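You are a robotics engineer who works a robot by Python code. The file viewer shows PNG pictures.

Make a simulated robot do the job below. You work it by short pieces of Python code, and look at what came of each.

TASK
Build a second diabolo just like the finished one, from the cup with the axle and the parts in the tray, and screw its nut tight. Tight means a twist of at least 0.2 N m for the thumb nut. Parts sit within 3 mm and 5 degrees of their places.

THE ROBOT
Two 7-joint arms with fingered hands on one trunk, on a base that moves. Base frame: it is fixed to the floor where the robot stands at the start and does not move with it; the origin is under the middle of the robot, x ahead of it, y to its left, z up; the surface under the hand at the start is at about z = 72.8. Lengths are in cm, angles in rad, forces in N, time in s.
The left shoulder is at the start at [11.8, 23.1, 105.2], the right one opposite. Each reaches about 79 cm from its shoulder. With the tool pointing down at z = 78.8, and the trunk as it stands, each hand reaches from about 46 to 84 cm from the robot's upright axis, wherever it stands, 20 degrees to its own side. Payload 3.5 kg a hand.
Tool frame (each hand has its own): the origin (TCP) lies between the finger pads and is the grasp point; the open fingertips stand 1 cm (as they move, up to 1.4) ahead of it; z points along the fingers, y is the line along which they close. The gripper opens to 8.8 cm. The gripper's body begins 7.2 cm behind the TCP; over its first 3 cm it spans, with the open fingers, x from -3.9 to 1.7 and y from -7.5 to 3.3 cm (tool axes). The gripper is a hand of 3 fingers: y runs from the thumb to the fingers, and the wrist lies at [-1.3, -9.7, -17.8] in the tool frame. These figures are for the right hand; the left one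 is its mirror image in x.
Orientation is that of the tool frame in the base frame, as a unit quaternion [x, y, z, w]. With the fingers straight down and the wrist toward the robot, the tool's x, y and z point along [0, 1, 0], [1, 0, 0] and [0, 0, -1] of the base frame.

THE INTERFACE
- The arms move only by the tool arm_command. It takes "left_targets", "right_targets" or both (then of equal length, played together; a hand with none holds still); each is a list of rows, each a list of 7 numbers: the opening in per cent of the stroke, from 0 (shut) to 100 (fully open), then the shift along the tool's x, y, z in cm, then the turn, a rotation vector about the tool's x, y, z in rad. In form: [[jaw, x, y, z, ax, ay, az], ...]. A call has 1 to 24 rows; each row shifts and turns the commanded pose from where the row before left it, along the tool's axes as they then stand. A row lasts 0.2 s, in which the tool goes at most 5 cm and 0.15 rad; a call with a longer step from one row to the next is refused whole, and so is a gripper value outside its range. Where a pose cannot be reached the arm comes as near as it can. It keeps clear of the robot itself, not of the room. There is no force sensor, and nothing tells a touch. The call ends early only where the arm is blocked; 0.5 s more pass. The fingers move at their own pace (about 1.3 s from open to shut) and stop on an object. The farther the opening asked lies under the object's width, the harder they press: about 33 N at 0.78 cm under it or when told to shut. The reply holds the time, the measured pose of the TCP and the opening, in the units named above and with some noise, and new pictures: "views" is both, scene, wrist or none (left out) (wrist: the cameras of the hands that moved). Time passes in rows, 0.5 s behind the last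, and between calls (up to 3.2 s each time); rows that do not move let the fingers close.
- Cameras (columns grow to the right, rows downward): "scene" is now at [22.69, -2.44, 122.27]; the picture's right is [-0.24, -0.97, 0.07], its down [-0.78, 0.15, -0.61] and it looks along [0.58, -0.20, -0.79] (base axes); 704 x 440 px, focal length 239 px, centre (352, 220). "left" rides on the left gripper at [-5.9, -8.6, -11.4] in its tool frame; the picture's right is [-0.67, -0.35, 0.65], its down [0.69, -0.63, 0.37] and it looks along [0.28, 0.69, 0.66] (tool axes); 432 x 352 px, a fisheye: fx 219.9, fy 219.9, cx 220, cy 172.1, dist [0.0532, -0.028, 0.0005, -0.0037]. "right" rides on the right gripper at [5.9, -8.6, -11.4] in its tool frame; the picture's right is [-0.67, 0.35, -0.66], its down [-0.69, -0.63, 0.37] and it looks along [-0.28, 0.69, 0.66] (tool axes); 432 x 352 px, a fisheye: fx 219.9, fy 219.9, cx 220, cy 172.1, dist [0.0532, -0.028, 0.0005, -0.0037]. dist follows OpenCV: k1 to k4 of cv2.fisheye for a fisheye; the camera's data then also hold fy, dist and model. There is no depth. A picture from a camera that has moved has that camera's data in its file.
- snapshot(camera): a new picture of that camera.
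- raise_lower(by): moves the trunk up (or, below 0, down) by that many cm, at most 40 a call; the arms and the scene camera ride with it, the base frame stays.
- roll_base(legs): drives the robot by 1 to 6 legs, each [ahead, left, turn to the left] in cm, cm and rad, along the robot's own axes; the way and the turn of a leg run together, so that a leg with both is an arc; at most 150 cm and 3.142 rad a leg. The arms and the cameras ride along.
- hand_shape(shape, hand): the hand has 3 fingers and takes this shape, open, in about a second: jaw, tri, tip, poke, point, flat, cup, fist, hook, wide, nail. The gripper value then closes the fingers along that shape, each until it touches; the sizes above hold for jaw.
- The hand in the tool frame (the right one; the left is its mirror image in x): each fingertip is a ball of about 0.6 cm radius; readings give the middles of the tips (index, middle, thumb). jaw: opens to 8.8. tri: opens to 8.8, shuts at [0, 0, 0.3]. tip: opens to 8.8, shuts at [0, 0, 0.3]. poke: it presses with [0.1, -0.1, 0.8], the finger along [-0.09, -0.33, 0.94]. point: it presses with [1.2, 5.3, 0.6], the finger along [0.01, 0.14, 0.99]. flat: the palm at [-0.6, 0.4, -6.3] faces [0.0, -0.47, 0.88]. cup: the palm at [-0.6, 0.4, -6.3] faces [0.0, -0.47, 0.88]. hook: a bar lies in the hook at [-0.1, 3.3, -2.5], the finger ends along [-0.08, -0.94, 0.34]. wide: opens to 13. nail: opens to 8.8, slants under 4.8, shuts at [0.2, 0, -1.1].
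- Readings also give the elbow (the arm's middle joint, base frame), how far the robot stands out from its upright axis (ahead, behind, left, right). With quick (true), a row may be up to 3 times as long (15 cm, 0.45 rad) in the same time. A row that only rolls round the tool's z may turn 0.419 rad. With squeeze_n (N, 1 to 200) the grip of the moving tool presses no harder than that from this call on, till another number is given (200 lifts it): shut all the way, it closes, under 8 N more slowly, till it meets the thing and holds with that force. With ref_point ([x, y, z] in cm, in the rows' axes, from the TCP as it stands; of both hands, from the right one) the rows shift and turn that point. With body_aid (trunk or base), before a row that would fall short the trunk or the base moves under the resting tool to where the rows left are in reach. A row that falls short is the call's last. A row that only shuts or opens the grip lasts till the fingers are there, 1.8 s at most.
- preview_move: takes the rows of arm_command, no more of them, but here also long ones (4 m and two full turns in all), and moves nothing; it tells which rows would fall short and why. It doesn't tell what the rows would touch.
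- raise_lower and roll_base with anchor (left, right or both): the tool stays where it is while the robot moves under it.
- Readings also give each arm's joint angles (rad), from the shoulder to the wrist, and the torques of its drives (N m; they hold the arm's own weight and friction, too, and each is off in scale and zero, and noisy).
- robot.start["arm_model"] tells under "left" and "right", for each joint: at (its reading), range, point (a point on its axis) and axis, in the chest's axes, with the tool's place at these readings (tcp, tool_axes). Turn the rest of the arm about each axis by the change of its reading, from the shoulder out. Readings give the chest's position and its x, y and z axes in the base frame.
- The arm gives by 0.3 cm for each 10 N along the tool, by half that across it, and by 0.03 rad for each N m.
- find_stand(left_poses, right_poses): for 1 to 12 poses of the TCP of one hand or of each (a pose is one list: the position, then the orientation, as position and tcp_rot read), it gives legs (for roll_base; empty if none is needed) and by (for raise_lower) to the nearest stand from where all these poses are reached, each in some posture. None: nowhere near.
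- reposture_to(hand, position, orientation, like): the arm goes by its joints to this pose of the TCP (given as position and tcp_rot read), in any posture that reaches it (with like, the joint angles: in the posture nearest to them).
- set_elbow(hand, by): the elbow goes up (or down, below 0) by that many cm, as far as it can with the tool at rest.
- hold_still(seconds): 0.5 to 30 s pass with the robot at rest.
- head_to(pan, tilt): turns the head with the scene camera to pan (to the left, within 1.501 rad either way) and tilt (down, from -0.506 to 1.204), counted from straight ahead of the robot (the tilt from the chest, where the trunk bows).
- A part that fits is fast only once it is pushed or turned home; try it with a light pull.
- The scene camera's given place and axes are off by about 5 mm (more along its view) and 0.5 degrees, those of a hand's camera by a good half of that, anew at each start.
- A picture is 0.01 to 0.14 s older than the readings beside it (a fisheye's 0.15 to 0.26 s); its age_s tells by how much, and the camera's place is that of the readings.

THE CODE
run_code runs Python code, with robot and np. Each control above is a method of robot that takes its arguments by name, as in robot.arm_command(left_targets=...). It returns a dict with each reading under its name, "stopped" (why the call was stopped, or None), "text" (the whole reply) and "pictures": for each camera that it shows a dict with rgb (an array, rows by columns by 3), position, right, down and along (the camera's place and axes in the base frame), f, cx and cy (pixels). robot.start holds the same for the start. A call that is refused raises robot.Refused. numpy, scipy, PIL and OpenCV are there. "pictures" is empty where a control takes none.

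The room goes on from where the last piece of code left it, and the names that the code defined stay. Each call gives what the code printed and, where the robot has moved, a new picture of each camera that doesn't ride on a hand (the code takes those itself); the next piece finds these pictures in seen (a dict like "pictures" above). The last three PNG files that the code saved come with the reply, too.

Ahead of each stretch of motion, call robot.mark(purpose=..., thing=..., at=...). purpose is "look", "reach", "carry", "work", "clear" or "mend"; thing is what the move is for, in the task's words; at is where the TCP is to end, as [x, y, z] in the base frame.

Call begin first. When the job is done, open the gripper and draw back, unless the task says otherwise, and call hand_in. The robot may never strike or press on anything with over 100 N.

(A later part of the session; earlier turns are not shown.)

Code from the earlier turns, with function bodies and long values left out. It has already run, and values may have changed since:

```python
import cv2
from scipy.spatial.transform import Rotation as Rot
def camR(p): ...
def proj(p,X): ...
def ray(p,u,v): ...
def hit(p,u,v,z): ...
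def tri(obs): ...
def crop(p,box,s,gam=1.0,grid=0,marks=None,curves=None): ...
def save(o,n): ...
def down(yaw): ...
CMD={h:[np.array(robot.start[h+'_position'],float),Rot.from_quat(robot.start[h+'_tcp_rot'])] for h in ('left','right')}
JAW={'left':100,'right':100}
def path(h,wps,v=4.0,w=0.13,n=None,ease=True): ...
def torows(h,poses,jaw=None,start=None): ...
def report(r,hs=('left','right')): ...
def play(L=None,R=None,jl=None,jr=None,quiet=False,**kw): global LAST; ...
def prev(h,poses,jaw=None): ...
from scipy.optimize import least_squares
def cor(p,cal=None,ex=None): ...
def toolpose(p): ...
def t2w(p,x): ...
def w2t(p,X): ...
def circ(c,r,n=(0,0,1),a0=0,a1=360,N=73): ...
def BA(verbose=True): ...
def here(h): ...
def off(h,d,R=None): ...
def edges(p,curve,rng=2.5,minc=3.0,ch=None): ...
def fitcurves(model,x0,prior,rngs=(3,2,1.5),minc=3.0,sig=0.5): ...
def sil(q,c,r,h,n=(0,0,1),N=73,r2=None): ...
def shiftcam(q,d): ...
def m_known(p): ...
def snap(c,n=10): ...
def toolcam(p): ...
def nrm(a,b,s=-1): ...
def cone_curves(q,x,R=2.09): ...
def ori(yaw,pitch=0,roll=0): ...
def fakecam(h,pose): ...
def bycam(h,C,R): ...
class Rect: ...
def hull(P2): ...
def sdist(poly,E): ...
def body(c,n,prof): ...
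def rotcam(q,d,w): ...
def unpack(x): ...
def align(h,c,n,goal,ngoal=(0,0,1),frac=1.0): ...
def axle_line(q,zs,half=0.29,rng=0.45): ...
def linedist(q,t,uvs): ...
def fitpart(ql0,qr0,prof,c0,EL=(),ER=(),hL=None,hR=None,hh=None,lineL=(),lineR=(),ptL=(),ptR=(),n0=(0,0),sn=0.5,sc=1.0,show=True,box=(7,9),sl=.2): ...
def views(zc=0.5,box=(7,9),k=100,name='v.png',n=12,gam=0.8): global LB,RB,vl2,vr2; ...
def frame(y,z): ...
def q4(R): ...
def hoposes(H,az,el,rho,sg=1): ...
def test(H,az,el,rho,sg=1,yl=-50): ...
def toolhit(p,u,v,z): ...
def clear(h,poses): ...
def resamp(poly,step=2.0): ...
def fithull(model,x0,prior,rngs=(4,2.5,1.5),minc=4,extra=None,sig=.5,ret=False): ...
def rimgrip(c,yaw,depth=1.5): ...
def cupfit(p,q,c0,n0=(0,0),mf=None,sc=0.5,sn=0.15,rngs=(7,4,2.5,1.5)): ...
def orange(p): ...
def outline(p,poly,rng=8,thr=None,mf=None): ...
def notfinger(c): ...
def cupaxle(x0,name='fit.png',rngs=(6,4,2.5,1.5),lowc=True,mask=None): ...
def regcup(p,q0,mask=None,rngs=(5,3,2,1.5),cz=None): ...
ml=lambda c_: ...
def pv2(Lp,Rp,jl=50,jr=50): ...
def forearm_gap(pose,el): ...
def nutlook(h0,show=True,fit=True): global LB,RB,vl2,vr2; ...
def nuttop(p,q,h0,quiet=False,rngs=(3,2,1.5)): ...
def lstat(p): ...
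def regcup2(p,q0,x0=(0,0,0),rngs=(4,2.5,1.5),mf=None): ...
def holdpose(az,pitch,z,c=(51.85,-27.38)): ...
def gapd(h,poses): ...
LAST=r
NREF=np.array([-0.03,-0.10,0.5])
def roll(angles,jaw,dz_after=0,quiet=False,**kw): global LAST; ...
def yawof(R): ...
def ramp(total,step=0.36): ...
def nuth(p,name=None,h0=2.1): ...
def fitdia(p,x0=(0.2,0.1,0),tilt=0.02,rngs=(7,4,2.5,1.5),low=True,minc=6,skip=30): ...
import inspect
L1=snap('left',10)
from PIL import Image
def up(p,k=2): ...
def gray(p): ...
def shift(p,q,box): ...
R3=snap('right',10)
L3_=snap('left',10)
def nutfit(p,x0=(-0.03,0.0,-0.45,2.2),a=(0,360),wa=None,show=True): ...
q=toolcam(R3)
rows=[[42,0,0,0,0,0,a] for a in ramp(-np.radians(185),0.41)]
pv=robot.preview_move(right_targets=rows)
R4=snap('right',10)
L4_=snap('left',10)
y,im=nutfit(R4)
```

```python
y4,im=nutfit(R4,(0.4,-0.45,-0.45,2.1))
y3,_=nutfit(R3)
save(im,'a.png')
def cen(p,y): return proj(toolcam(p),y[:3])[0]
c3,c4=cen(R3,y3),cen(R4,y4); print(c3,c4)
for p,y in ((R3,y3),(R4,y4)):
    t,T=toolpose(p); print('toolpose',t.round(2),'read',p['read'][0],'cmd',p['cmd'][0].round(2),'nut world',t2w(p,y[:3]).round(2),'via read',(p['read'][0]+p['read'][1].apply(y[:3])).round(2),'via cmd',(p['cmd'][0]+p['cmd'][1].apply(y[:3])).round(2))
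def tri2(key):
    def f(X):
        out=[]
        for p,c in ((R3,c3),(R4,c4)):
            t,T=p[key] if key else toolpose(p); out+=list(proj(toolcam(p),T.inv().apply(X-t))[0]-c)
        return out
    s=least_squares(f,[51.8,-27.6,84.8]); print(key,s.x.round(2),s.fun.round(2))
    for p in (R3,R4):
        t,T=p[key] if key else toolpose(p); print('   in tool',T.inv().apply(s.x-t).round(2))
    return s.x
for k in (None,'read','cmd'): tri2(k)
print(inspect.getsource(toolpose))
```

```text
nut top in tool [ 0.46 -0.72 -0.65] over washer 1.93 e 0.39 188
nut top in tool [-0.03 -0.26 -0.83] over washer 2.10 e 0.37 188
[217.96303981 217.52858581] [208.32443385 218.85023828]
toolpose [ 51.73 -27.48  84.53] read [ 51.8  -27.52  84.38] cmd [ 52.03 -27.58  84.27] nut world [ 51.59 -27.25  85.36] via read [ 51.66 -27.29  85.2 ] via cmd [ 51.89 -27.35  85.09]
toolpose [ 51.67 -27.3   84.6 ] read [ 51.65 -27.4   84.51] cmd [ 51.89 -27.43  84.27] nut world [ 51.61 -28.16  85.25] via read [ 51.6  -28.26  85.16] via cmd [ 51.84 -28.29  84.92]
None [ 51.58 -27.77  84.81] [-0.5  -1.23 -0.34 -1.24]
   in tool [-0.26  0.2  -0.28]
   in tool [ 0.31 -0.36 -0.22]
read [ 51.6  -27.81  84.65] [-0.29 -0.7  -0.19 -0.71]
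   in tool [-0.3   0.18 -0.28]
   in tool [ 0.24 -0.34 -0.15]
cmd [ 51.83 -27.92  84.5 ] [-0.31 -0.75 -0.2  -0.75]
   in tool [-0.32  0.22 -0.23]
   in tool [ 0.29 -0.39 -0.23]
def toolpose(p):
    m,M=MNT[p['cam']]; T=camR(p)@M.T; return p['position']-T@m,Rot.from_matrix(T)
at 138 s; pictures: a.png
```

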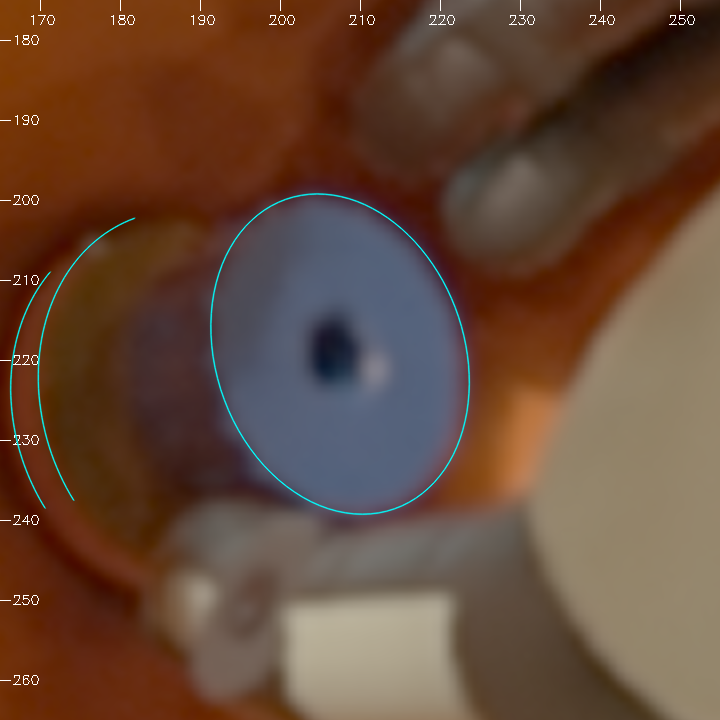

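```python
def roll(angles,jaw,quiet=False,**kw):
    """pure rolls of the right tool about the nut's axis; angle>0 is clockwise from above; a tuple row is a shift: (dz,) along the tool or (dx,dy,dz) in the base frame"""
    global LAST
    rows=[]; js=list(jaw) if np.ndim(jaw) else [jaw]*len(angles); p,R=here('right')
    for a,j in zip(angles,js):
        if isinstance(a,tuple):
            d=np.array([0,0,a[0]]) if len(a)==1 else R.inv().apply(a)
            rows.append([float(j),*map(float,d),0,0,0]); p=p+R.apply(d)
        else:
            rows.append([float(j),0,0,0,0,0,float(a)]); c=p+R.apply(NREF); R=R*Rot.from_rotvec([0,0,a]); p=c-R.apply(NREF)
    r=robot.arm_command(right_targets=rows,ref_point=NREF.tolist(),views='none',**kw); LAST=r
    CMD['right']=[p,R]; JAW['right']=js[-1]
    if r['stopped']: print('STOPPED',r['text'])
    if not quiet: report(r,['right']); print('yaw',yawof(R).round(1),'tips',r['right_fingertips'],'tau',r['right_joint torques'],'elbow',r['right_elbow'],'| left',r['left_position'],r['left_fingertips'],r['left_joint torques'][4:])
    return r
p_,R_=here('right'); ax=p_+R_.apply(NREF); d=np.array([51.83,-27.90,0])-ax; d[2]=-0.05; print(d)
robot.mark(purpose='work',thing='thumb nut',at=(p_+d).tolist())
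r=roll([tuple(d),0.0],[36,0],squeeze_n=12)
R5=snap('right',10)
save(crop(R5,(165,175,255,265),8,0.5,grid=10),'a.png')
```

```text
[-0.1381471  -0.39455057 -0.05      ]
right pos [ 51.59 -27.66  84.36] err [-0.16  0.17  0.14] rot err [ 0.002 -0.     0.005] gap 2.01 q [1.564, 1.337, -1.335, 1.506, 2.857, -1.731, -1.154]
t 139.8 stopped None
yaw 120.0 tips [[0.47, 1.59, 0.24], [-0.92, 1.37, 0.27], [0.02, -1.78, 0.12]] tau [12.05, 5.44, 6.04, -0.61, 0.42, -0.01, 0.05] elbow [31.13, -46.68, 106.52] | left [51.96, -27.87, 75.46] [[-0.51, 4.85, 0.18], [0.81, 5.75, -0.07], [-0.09, -5.62, -0.2]] [0.08, -0.06, -0.13]
at 140 s; pictures: scene, a.png
```

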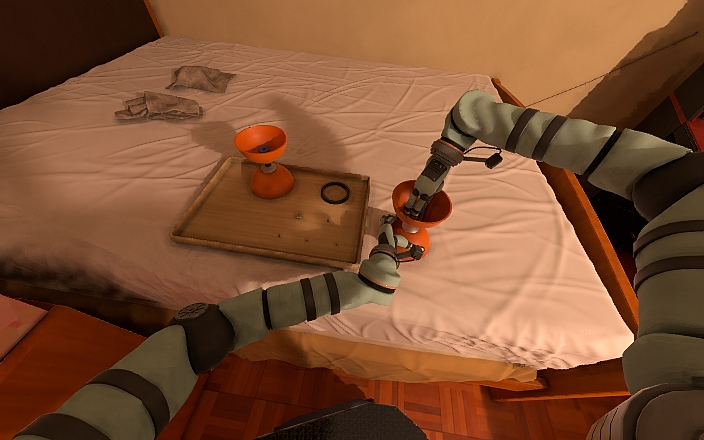

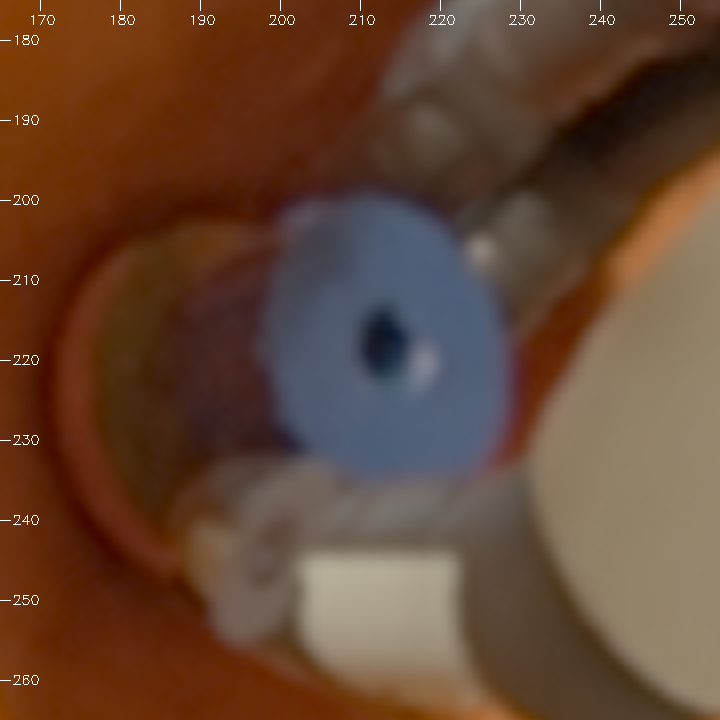

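```python
r=roll(ramp(np.radians(183),0.37),0,squeeze_n=12)
R6_=snap('right',10); L6_=snap('left',10)
save(np.hstack([crop(R5,(165,175,255,265),8,0.5,grid=10),crop(R6_,(165,175,255,265),8,0.5,grid=10)]),'a.png')
print('left cam upper cup',shift(L4_,L6_,(220,110,310,215)),'lower',shift(L4_,L6_,(170,290,300,335)))
```

```text
right pos [ 51.69 -27.87  84.37] err [-0.21  0.1   0.15] rot err [ 0.002 -0.002 -0.001] gap 1.82 q [2.058, 1.257, -1.878, 2.11, 1.854, -1.925, 3.019]
t 142.3 stopped None
yaw -63.0 tips [[0.53, 1.39, 0.28], [-0.88, 1.26, 0.22], [-0.06, -1.68, 0.19]] tau [11.37, 1.42, 4.94, -1.82, -0.19, -0.41, -0.02] elbow [33.18, -42.67, 114.35] | left [51.99, -27.88, 75.47] [[-0.51, 4.85, 0.18], [0.83, 5.89, 0.03], [-0.09, -5.62, -0.2]] [0.34, -0.11, -0.2]
left cam upper cup (array([0.75, 0.11]), 0.997) lower (array([0.43, 0.14]), 0.997)
at 142 s; pictures: scene, a.png
```

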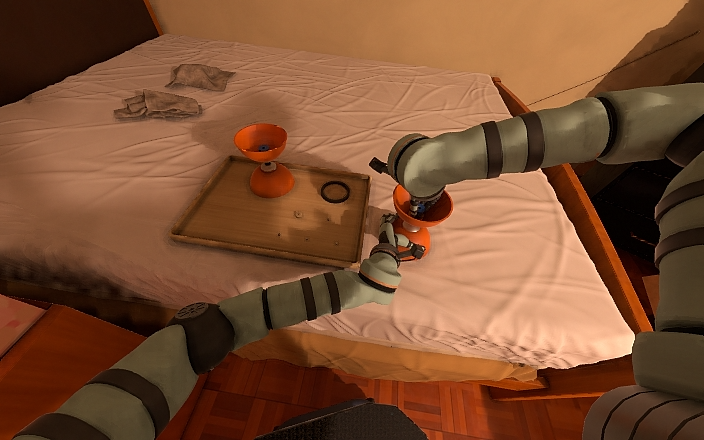

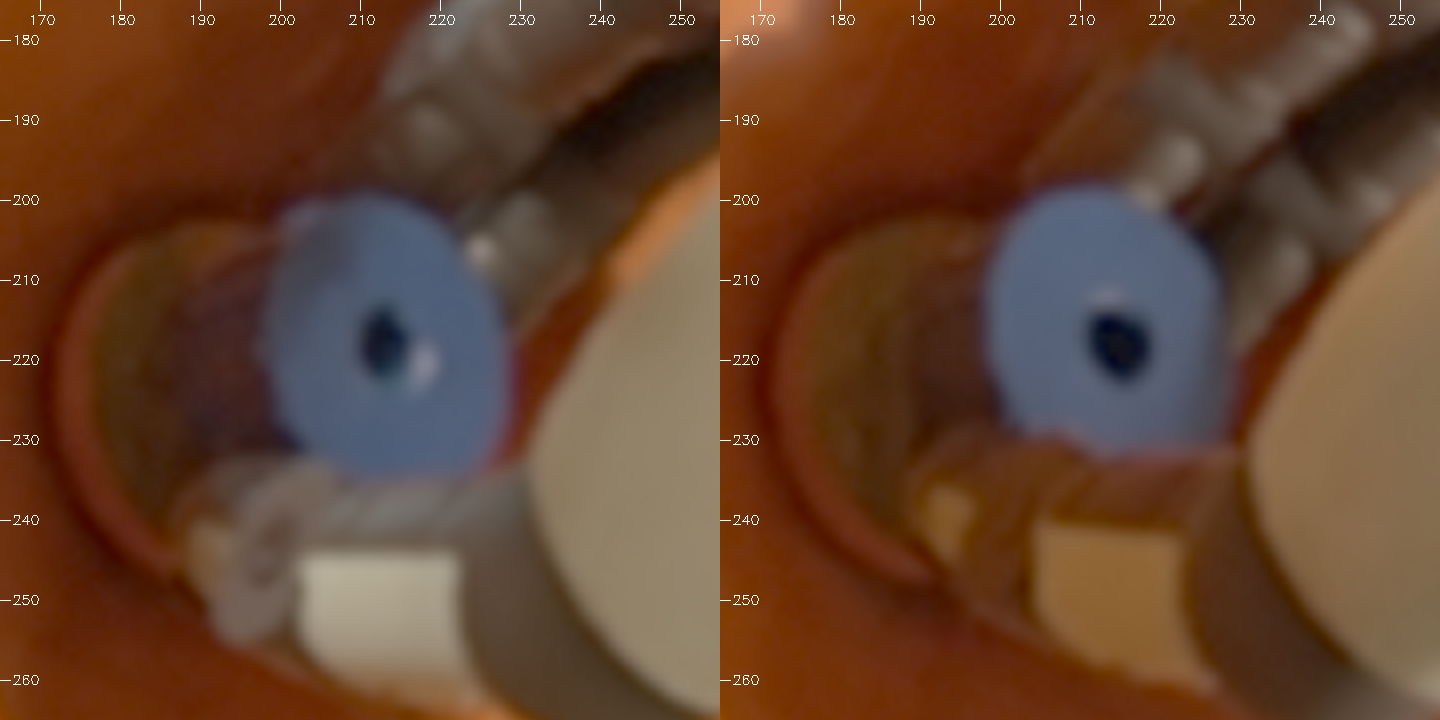

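```python
LOG=[]
def reach_ok(angles):
    pv=robot.preview_move(right_targets=[[42,0,0,0,0,0,float(a)] for a in angles]); ok='every row is in reach' in pv['text']
    if not ok: print(pv['text'][:600])
    return ok
def back(to=120):
    a=ramp(-np.radians(to-yawof(CMD['right'][1])),0.41); assert reach_ok(a)
    r=roll([0.0]+a,42,quiet=True,squeeze_n=12); assert not r['stopped']
    p=snap('right',10); y,im=nutfit(p,(0,-0.1,-0.3,LOG[-1]['y'][3] if LOG else 1.9)); LOG.append(dict(p=p,y=y,im=im))
    print('  back: pos',r['right_position'],'centre px',cen(p,y).round(1),'elbow',r['right_elbow'],'tau7',r['right_joint torques'][6])
    return y
def fwd(dz=0.0,sq=12,to=-63,step=0.37):
    a=ramp(np.radians(yawof(CMD['right'][1])-to),step); assert reach_ok(a)
    r=roll(([(dz,)] if dz else [])+[0.0]+a,([36] if dz else [])+[0]*(len(a)+1),quiet=True,squeeze_n=sq); assert not r['stopped']
    print('  turned: pos',r['right_position'],'rot err',(Rot.from_quat(r['right_tcp_rot'])*CMD['right'][1].inv()).as_rotvec().round(3),'gap',r['right_finger_gap'],'tips',r['right_fingertips'],'tau',r['right_joint torques'][4:],'q',r['right_joint angles'][4:],'| left',r['left_fingertips'],r['left_joint torques'][4:],'t',r['time'])
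    return r
robot.mark(purpose='work',thing='thumb nut',at=CMD['right'][0].tolist())
y=back(); r=fwd()
save(np.hstack([crop(R4,(165,175,255,265),8,0.5,grid=10),LOG[-1]['im']]),'a.png')
print([ (j['range']) for j in robot.start['arm_model']['right']['joints']] if 'joints' in robot.start['arm_model']['right'] else robot.start['arm_model']['right'])
```

```text
nut top in tool [ 0.18 -0.42 -0.7 ] over washer 1.95 e 0.37 188
  back: pos [51.56, -27.82, 84.4] centre px [213.6 217.9] elbow [30.81, -46.55, 107.08] tau7 0.02
  turned: pos [51.77, -27.8, 84.4] rot err [ 0.003 -0.004 -0.001] gap 2.07 tips [[0.54, 1.49, 0.32], [-0.88, 1.43, 0.19], [0.0, -1.64, 0.21]] tau [-0.43, -0.66, 0.04] q [1.852, -1.932, 3.023] | left [[-0.51, 4.85, 0.18], [0.78, 5.68, -0.01], [-0.09, -5.62, -0.2]] [0.26, -0.13, -0.21] t 149.6
{'at': [1.33291, 2.01725, -0.51016, 2.15566, 2.23018, -1.55282, 1.18403], 'range': [[-1.15192, 2.96706], [-0.40143, 2.56563], [-2.56563, 2.56563], [0.03491, 2.51327], [-2.86234, 2.86234], [-2.86234, 2.86234], [-3.00197, 3.00197]], 'point': [[3.59, -17.19, 0.06], [5.52, -23.48, 1.52], [4.22, -31.92, 4.47], [3.15, -51.19, 13.42], [9.73, -47.34, 19.25], [22.17, -34.89, 27.5], [26.6, -34.9, 24.24]], 'axis': [[-0.0014, -0.955, 0.2965], [-0.2324, -0.2881, -0.929], [-0.1433, -0.9346, 0.3256], [-0.726, 0.3229, 0.6072], [0.6399, 0.6405, 0.4245], [0.8776, -0.3278, 0.3498], [0.8057, -0.0007, -0.5923]], 'slides': [False, False, False, False, False, False, False], 'tcp': [36.55, -33.64, 13.25], 'tool_axes': [[0.0012, 1.0, 0.0003], [0.9579, -0.0012, 0.2871], [0.2871, 0.0, -0.9579]]}
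at 150 s; pictures: scene, a.png
```

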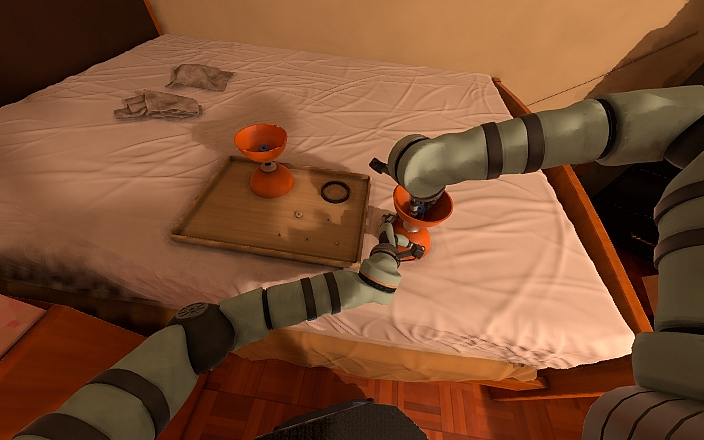

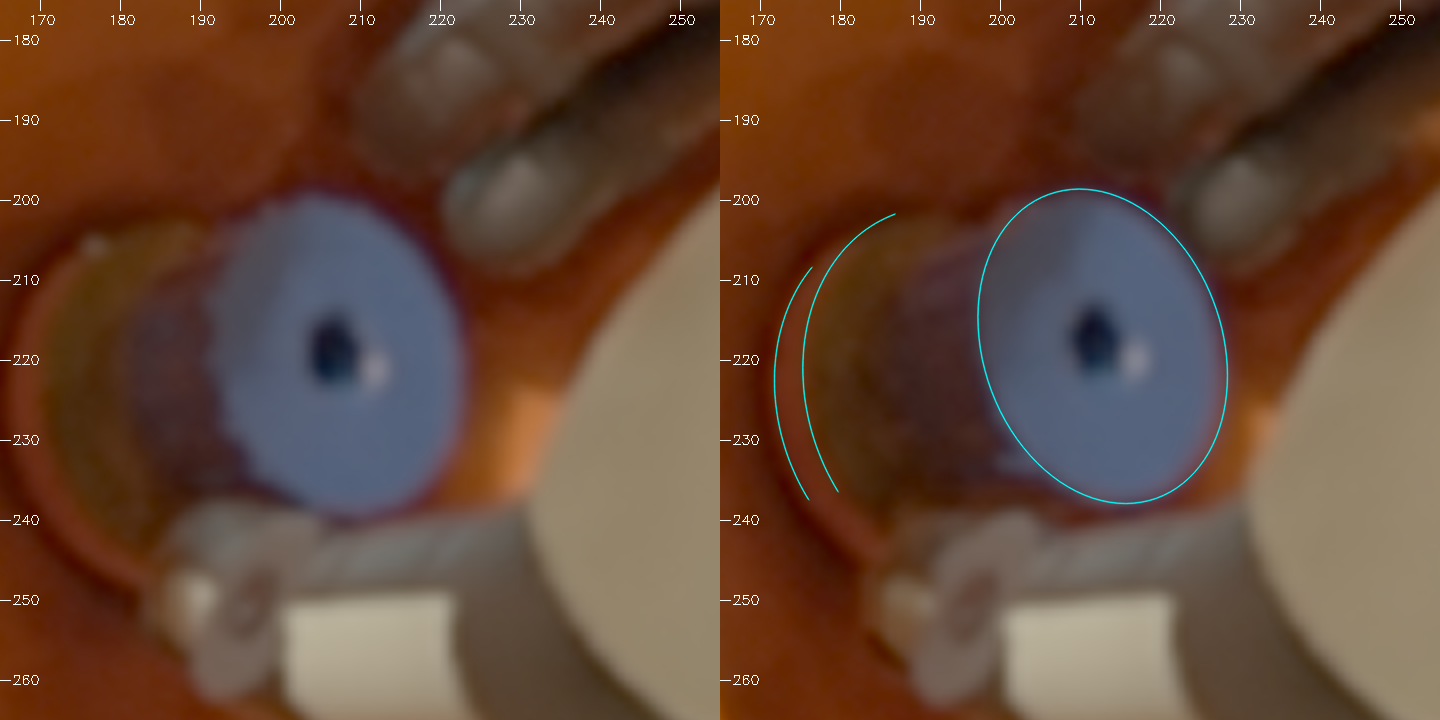

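```python
y=back(); r=fwd(dz=0.08,to=-60)
save(np.hstack([LOG[0]['im'],LOG[-1]['im']]),'a.png')
for n_,bx in dict(hole=(205,208,224,226),washer=(168,200,184,244)).items(): print(n_,shift(LOG[0]['p'],LOG[-1]['p'],bx))
```

```text
nut top in tool [ 0.09 -0.42 -0.73] over washer 1.92 e 0.44 192
  back: pos [51.72, -27.7, 84.45] centre px [214.9 218.5] elbow [30.82, -46.79, 106.96] tau7 0.06
  turned: pos [51.71, -28.04, 84.21] rot err [-0.002  0.001  0.   ] gap 1.55 tips [[0.5, 1.26, 0.42], [-0.93, 1.14, 0.26], [-0.09, -1.6, 0.25]] tau [-0.75, -0.06, 0.12] q [1.836, -2.047, 3.005] | left [[-0.58, 4.74, 0.29], [0.78, 5.68, -0.01], [-0.09, -5.76, -0.15]] [0.5, 0.17, -0.27] t 156.6
hole (array([1.25, 0.9 ]), 0.982)
washer (array([1.08, 0.69]), 0.921)
at 157 s; pictures: scene, a.png
```

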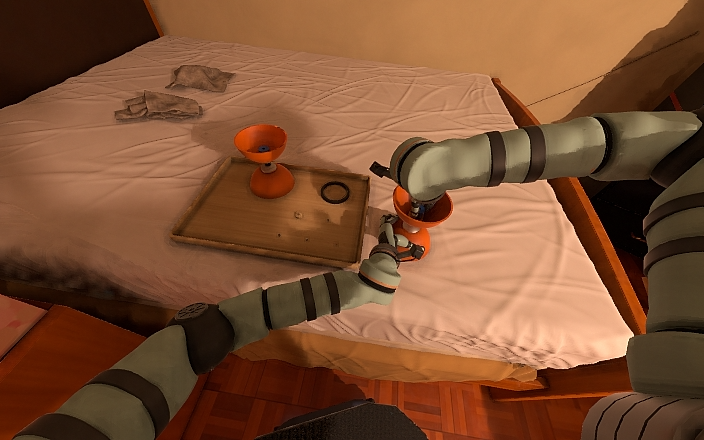

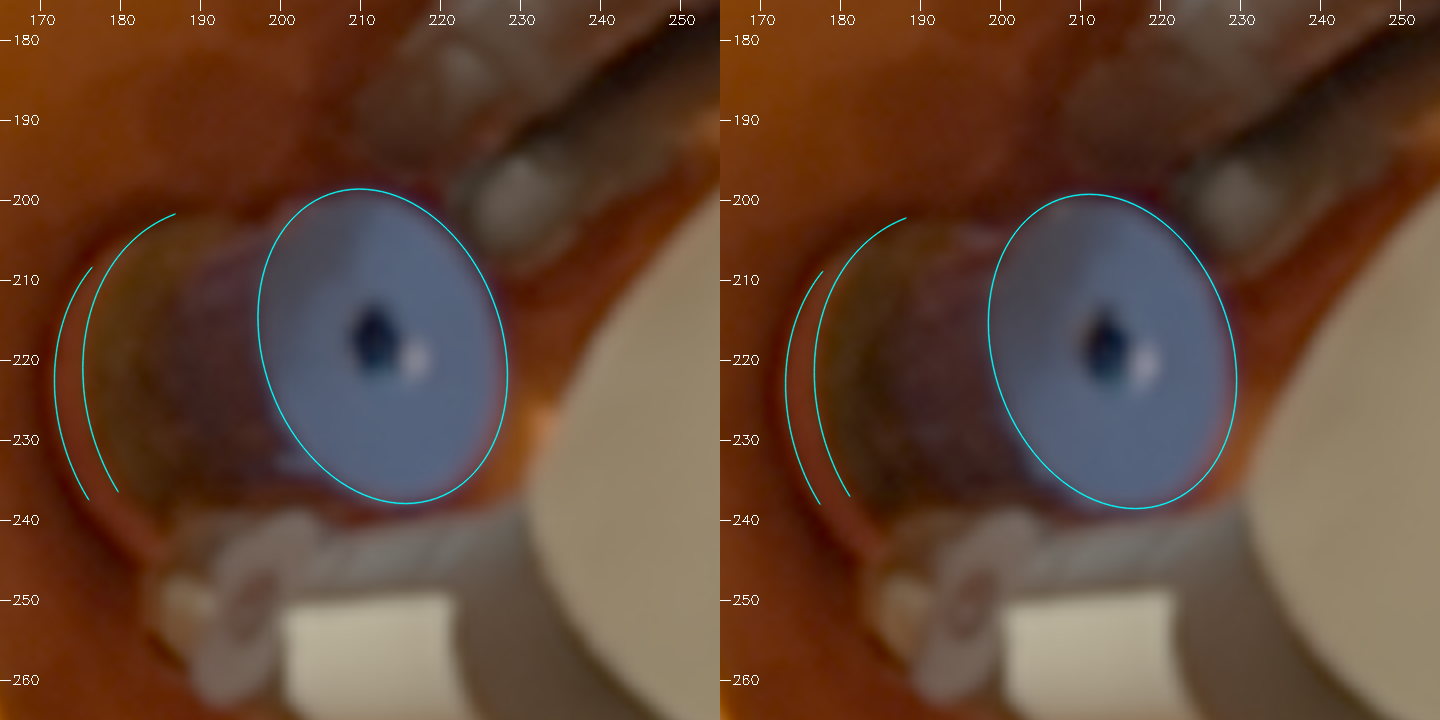

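```python
R7_=snap('right',16); L7_=snap('left',16)
def enh(p,box,s,k=5,sg=4):
    g=gray(p); g=np.log(g+5); d=cv2.GaussianBlur(g,(0,0),0.6)-cv2.GaussianBlur(g,(0,0),sg)
    q=dict(p); q['rgb']=np.repeat(np.clip(128+255*k*d,0,255)[...,None],3,2); return crop(q,box,s)
bx=(200,115,305,220)
save(np.vstack([np.hstack([crop(p,bx,4.3,0.7) for p in (L4_,L6_,L7_)]),np.hstack([enh(p,bx,4.3,2.5) for p in (L4_,L6_,L7_)])]),'a.png')
bx=(120,150,310,335)
save(np.hstack([enh(p,bx,2.6,10,6) for p in (L4_,L6_,L7_)]),'b.png')
save(np.hstack([crop(R6_,(165,175,255,265),8,0.5,grid=10),crop(R7_,(165,175,255,265),8,0.5,grid=10)]),'c.png')
```

```text
at 157 s; pictures: a.png, b.png, c.png
```

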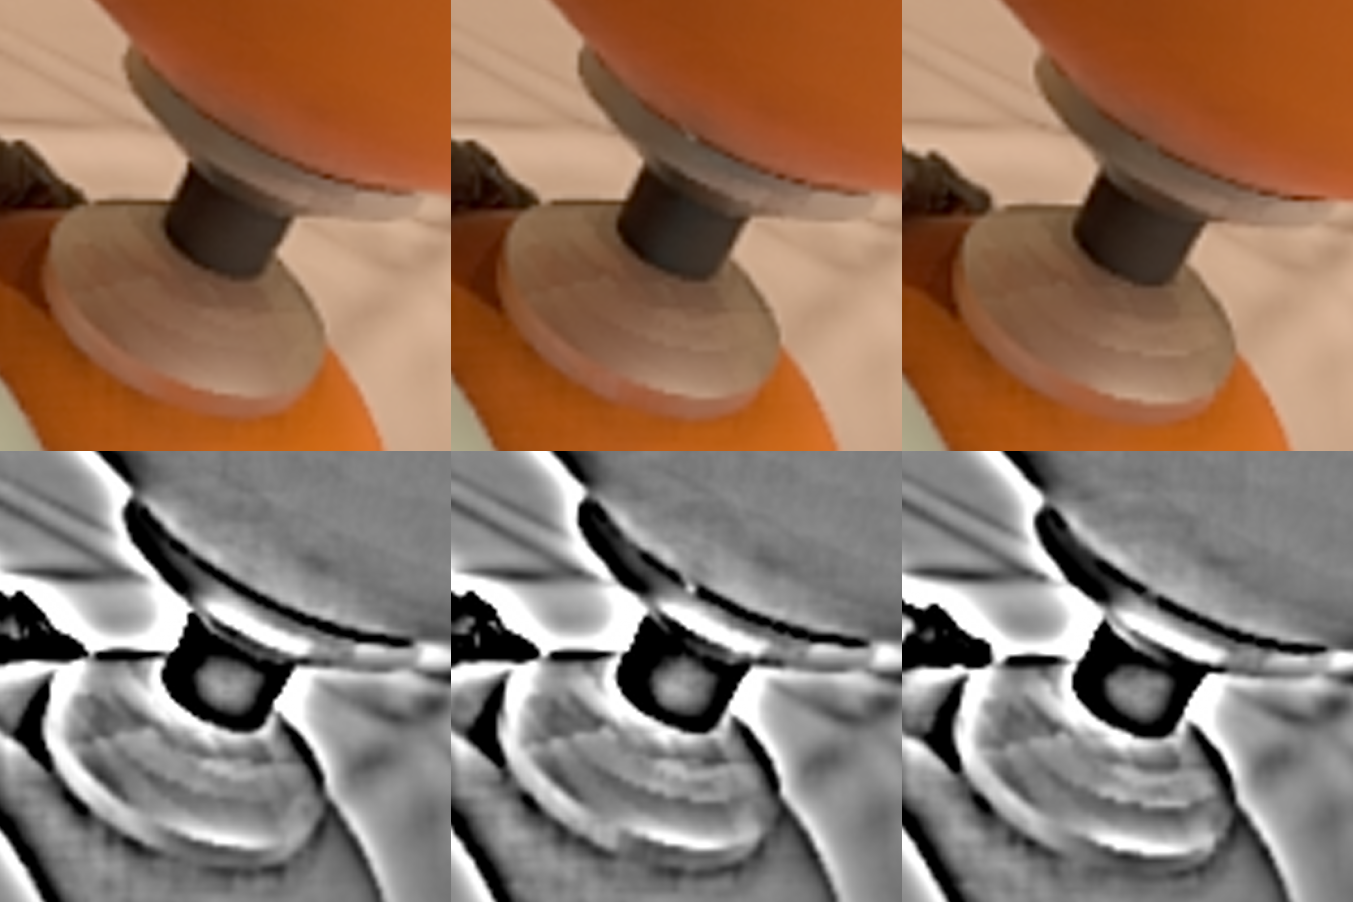

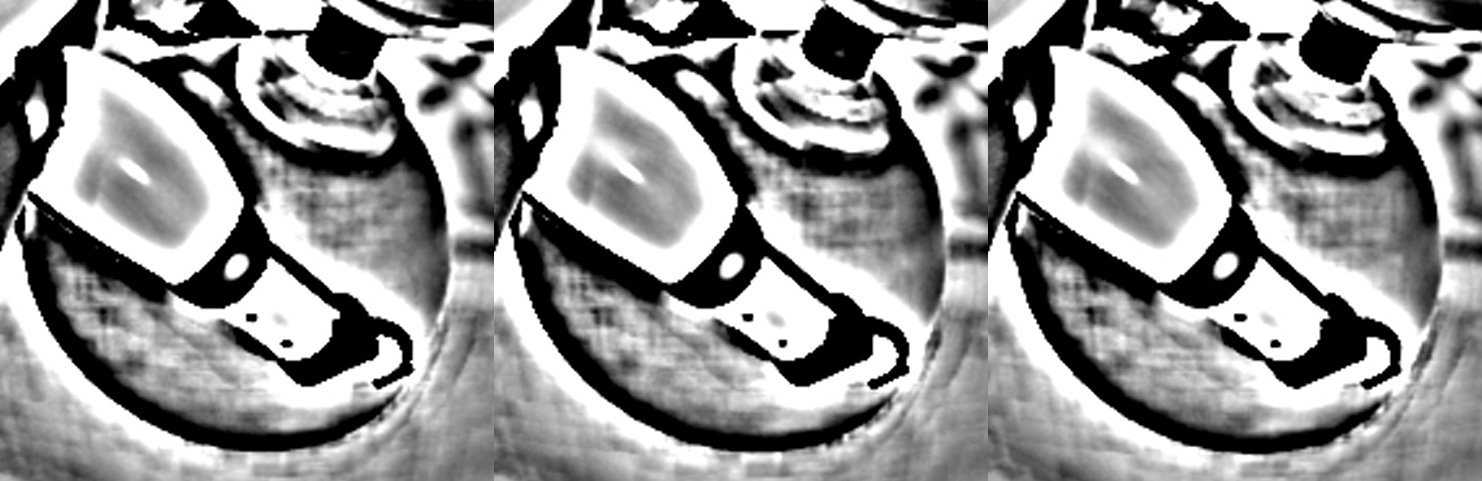

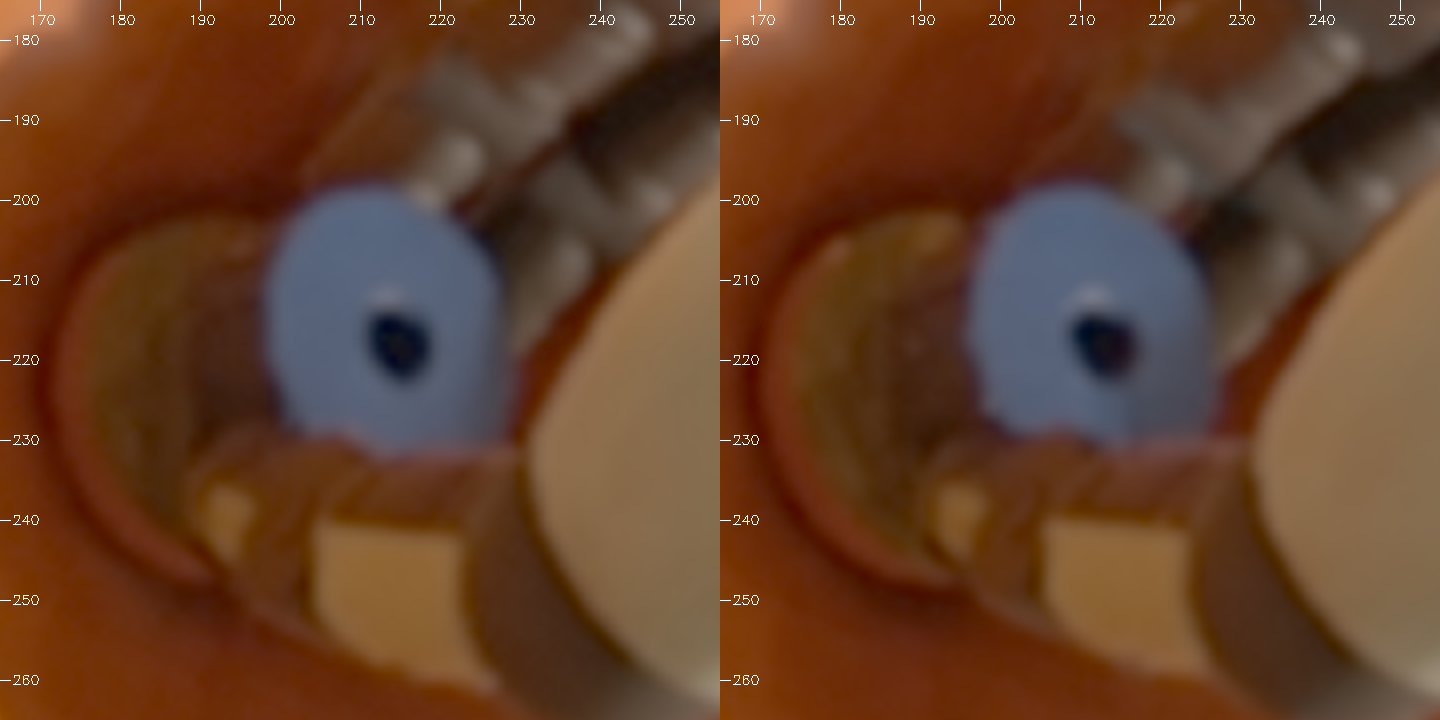

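```python
def prof(p,c,dv=5):
    # profile through the nut's centre along the direction of the axle in the picture
    q=toolcam(p); a=proj(q,[0,0,0])[0]; b=proj(q,[0,0,2])[0]; u=(b-a)/np.linalg.norm(b-a); v=np.array([-u[1],u[0]])
    s=np.arange(-22,50,0.25); im=p['rgb'].astype(np.float32); o=0
    for k in np.linspace(-dv,dv,7):
        P=(np.array(c)+np.outer(s,u)+k*v).astype(np.float32); o=o+cv2.remap(im,P[:,0][None],P[:,1][None],cv2.INTER_CUBIC)[0]/7
    return s,o
for n_,bx in dict(hole=(205,208,226,226),nutnear=(193,200,208,224),nutfar=(215,204,232,226),washer=(168,200,186,244)).items(): print(n_,shift(R6_,R7_,bx))
for p in (R3,R6_,R7_): nutfit(p,(0,-0.2,-0.6,2.0))
print(LAST['left_position'],LAST['left_fingertips'],LAST['left_finger_gap'])
```

```text
hole (array([-1.69,  0.2 ]), 0.972)
nutnear (array([-1.83, -0.36]), 0.984)
nutfar (array([-1.59,  0.31]), 0.967)
washer (array([-1.34, -0.42]), 0.933)
nut top in tool [-0.03 -0.26 -0.82] over washer 2.10 e 0.37 188
nut top in tool [ 0.12 -0.32 -0.74] over washer 2.11 e 0.47 166
nut top in tool [ 0.19 -0.33 -0.6 ] over washer 2.05 e 0.48 175
[51.91, -27.69, 75.4] [[-0.58, 4.74, 0.29], [0.78, 5.68, -0.01], [-0.09, -5.76, -0.15]] 9.6
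at 157 s; pictures: none, as the robot has not moved
```

```python
FW=[]
for i in range(2):
    y=back(); r=fwd(to=-58); p=snap('right',10); FW.append(p); nutfit(p,(0,-0.2,-0.6,2.0))
    if abs(r['right_joint torques'][6])>0.2: break
L8_=snap('left',10)
save(np.hstack([LOG[0]['im'],LOG[-1]['im']]),'a.png')
Image.fromarray(np.hstack([up(L1,2),up(L8_,2)])).save('b.png')
for n_,bx in dict(hole=(205,208,224,226),washer=(168,200,184,244)).items(): print(n_,shift(LOG[0]['p'],LOG[-1]['p'],bx))
```

```text
nut top in tool [ 0.2  -0.46 -0.76] over washer 1.84 e 0.40 193
  back: pos [51.61, -27.73, 84.28] centre px [213.8 218. ] elbow [30.64, -46.9, 106.77] tau7 0.03
  turned: pos [51.67, -28.0, 84.25] rot err [0.002 0.002 0.003] gap 1.7 tips [[0.42, 1.45, 0.33], [-0.96, 1.32, 0.33], [0.01, -1.66, 0.21]] tau [-0.05, 0.15, 0.04] q [1.81, -2.012, 2.951] | left [[-0.72, 4.82, 0.32], [0.8, 5.58, -0.02], [-0.09, -5.76, -0.15]] [0.47, 0.14, -0.22] t 163.3
nut top in tool [-0.02 -0.23 -0.47] over washer 2.03 e 0.48 166
nut top in tool [ 0.23 -0.49 -0.63] over washer 1.82 e 0.40 192
  back: pos [51.57, -27.76, 84.26] centre px [212.1 218.5] elbow [30.8, -46.89, 106.31] tau7 0.02
  turned: pos [51.84, -28.06, 84.25] rot err [ 0.006 -0.003 -0.001] gap 1.56 tips [[0.48, 1.33, 0.26], [-1.02, 1.16, 0.22], [-0.07, -1.79, 0.17]] tau [0.0, 0.16, 0.04] q [1.801, -2.011, 2.957] | left [[-0.58, 4.88, 0.29], [0.8, 5.58, -0.02], [-0.13, -5.59, -0.18]] [0.6, 0.18, -0.19] t 170.0
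nut top in tool [ 0.04 -0.33 -0.51] over washer 1.98 e 0.44 167
hole (array([-1.7 ,  0.53]), 0.937)
washer (array([-0.79,  0.18]), 0.958)
at 170 s; pictures: scene, a.png, b.png
```

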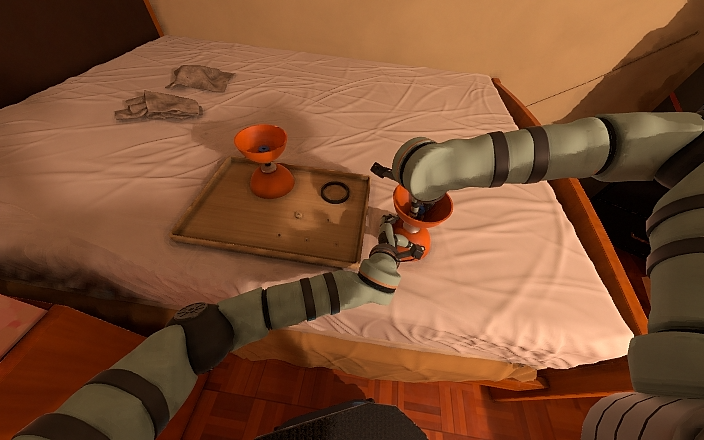

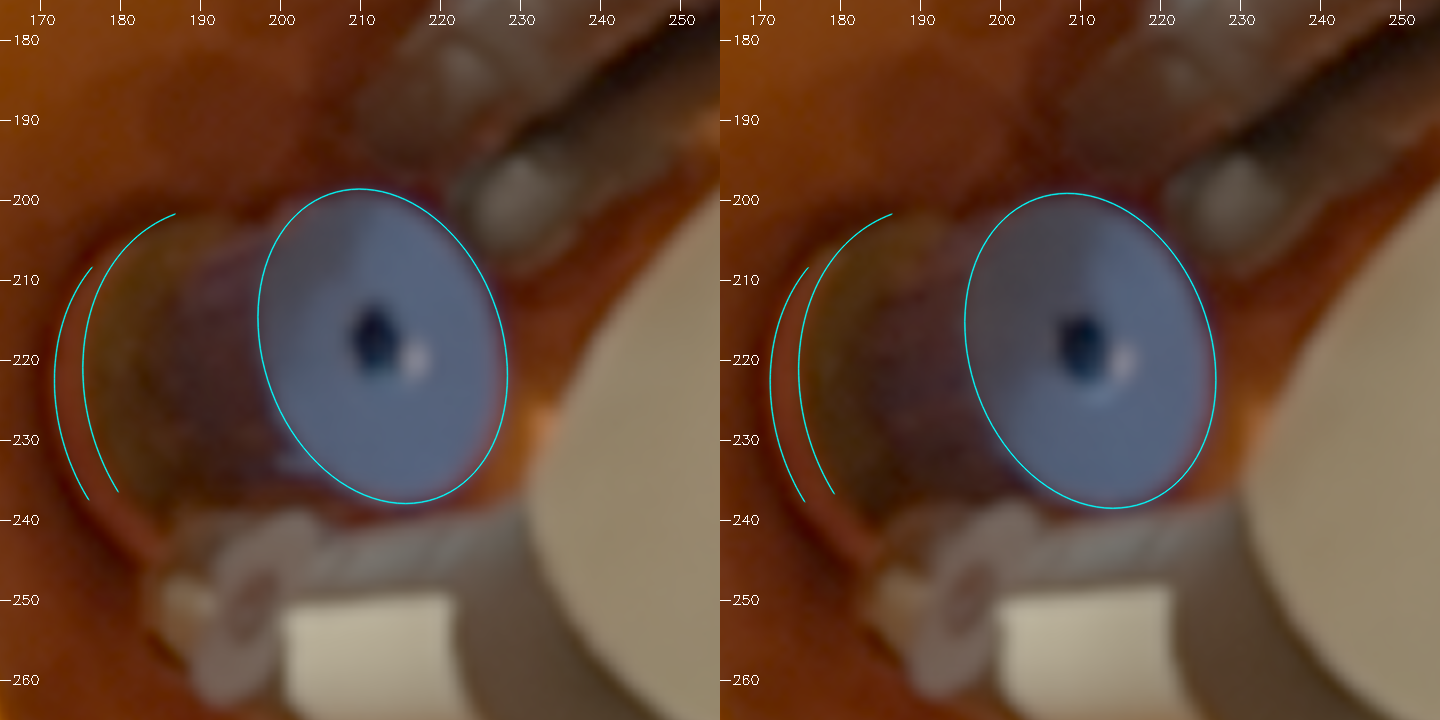

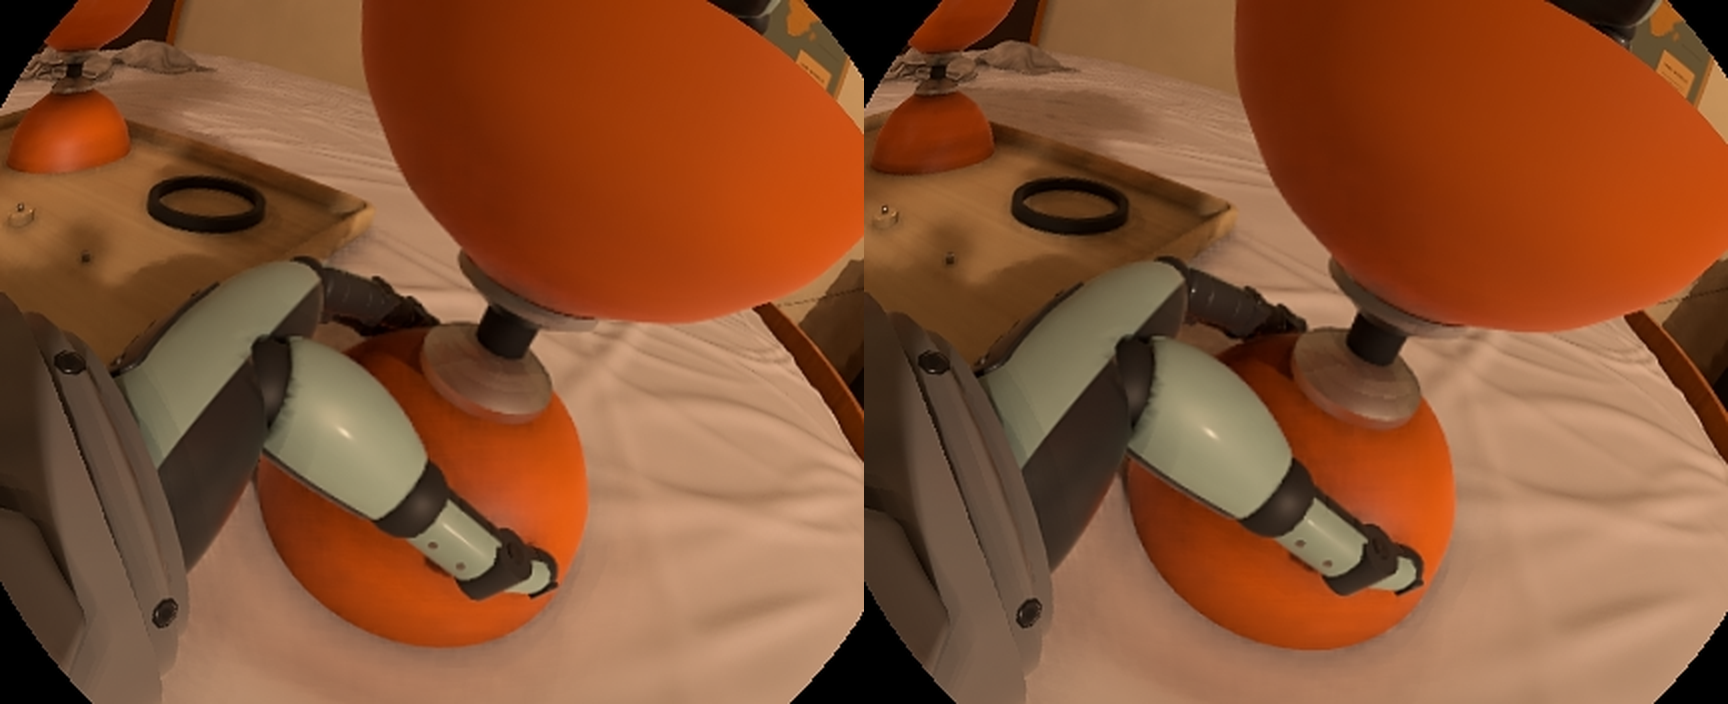

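```python
for i in range(2):
    y=back(); LO=snap('left',8); r=fwd(dz=0.1 if i==0 else 0,to=-58); p=snap('right',10); FW.append(p); nutfit(p,(0,-0.2,-0.6,1.9))
    if abs(r['right_joint torques'][6])>0.2: break
L9_=snap('left',10)
save(np.hstack([LOG[0]['im'],LOG[-1]['im']]),'a.png')
for nm,pp in (('open',LO),('gripped',L9_)): print(nm,'upper',shift(L1,pp,(220,110,310,175)),'lower cone',shift(L1,pp,(205,165,285,215)),'lower cup',shift(L1,pp,(170,290,300,335)),'bed',shift(L1,pp,(300,190,390,270)))
for n_,bx in dict(hole=(205,208,224,226),washer=(168,200,184,244)).items(): print(n_,shift(LOG[0]['p'],LOG[-1]['p'],bx))
```

```text
nut top in tool [ 0.25 -0.45 -0.64] over washer 1.73 e 0.38 188
  back: pos [51.57, -27.78, 84.36] centre px [212.1 217.7] elbow [31.1, -46.84, 106.4] tau7 0.06
  turned: pos [51.67, -27.92, 84.05] rot err [ 0.001 -0.001  0.005] gap 1.88 tips [[0.38, 1.37, 0.26], [-1.0, 1.26, 0.34], [-0.12, -1.88, 0.14]] tau [-0.27, 0.35, 0.15] q [1.799, -2.014, 2.95] | left [[-0.53, 4.81, 0.27], [0.8, 5.58, -0.02], [-0.08, -5.6, -0.11]] [0.71, 0.09, -0.31] t 177.8
nut top in tool [ 0.12 -0.34 -0.58] over washer 1.90 e 0.46 178
nut top in tool [ 0.21 -0.43 -0.64] over washer 1.73 e 0.36 193
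  back: pos [51.53, -27.69, 84.17] centre px [212.7 217.8] elbow [30.69, -46.83, 106.43] tau7 0.02
  turned: pos [51.61, -27.95, 84.24] rot err [-0.001 -0.003 -0.001] gap 1.64 tips [[0.62, 1.23, 0.45], [-0.93, 1.25, 0.31], [0.04, -1.83, 0.22]] tau [-0.16, 0.22, 0.11] q [1.798, -2.014, 2.964] | left [[-0.63, 4.8, 0.29], [0.8, 5.58, -0.02], [-0.07, -5.74, -0.19]] [0.71, 0.1, -0.28] t 184.5
nut top in tool [-0.01 -0.13 -0.3 ] over washer 2.01 e 0.48 161
open upper (array([2.43, 3.44]), 0.983) lower cone (array([2.42, 3.13]), 0.99) lower cup (array([ 0.43, -2.29]), 0.947) bed (array([-1.19,  0.51]), 0.994)
gripped upper (array([2.39, 3.79]), 0.984) lower cone (array([2.47, 3.4 ]), 0.991) lower cup (array([ 1.01, -1.96]), 0.913) bed (array([-0.9 ,  0.72]), 0.996)
hole (array([-1.04, -0.36]), 0.918)
washer (array([ 0.51, -0.77]), 0.948)
at 184 s; pictures: scene, a.png
```

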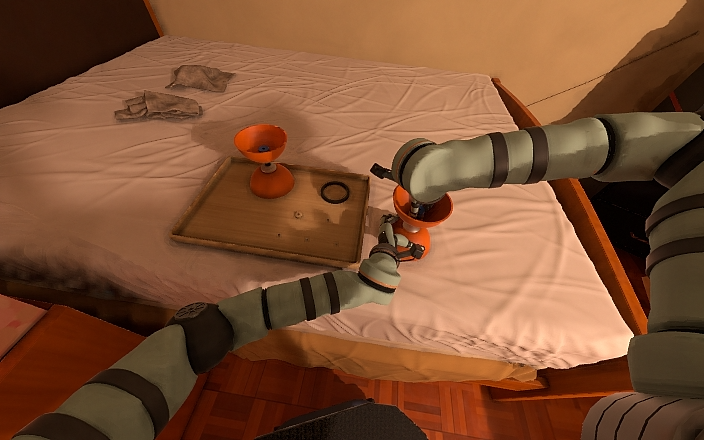

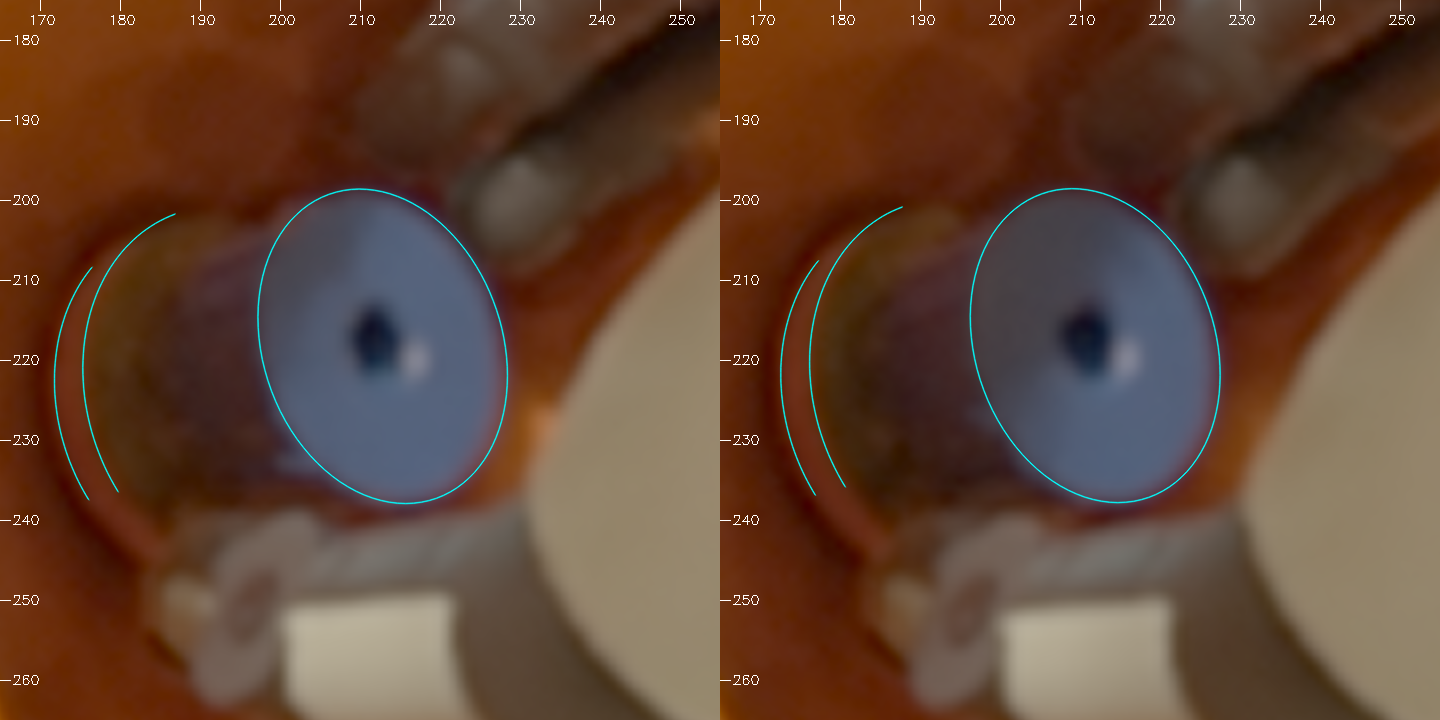

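```python
bx=(165,190,235,250)
ims=[crop(p,bx,5,0.5) for p in [R4]+[l['p'] for l in LOG]]; ims+= [ims[0]*0]*(8-len(ims))
ims2=[crop(p,bx,5,0.5) for p in [R3,R6_,R7_]+FW]; ims2+=[ims[0]*0]*(8-len(ims2))
save(np.vstack([np.hstack(ims[:4]),np.hstack(ims[4:]),np.hstack(ims2[:4]),np.hstack(ims2[4:])]),'a.png')
for a,b in zip(LOG[:-1],LOG[1:]): print([ (n_,shift(a['p'],b['p'],bx_)) for n_,bx_ in dict(far=(216,200,232,230),washer=(168,200,184,244)).items()])
```

```text
[('far', (array([1.18, 0.59]), 0.988)), ('washer', (array([1.08, 0.69]), 0.921))]
[('far', (array([-0.89, -0.59]), 0.98)), ('washer', (array([-0.57, -0.85]), 0.971))]
[('far', (array([-1.48,  0.47]), 0.982)), ('washer', (array([-1.3 ,  0.38]), 0.98))]
[('far', (array([ 0.23, -0.16]), 0.989)), ('washer', (array([ 0.74, -0.91]), 0.97))]
[('far', (array([0.59, 0.16]), 0.988)), ('washer', (array([ 0.56, -0.06]), 0.981))]
at 184 s; pictures: a.png
```

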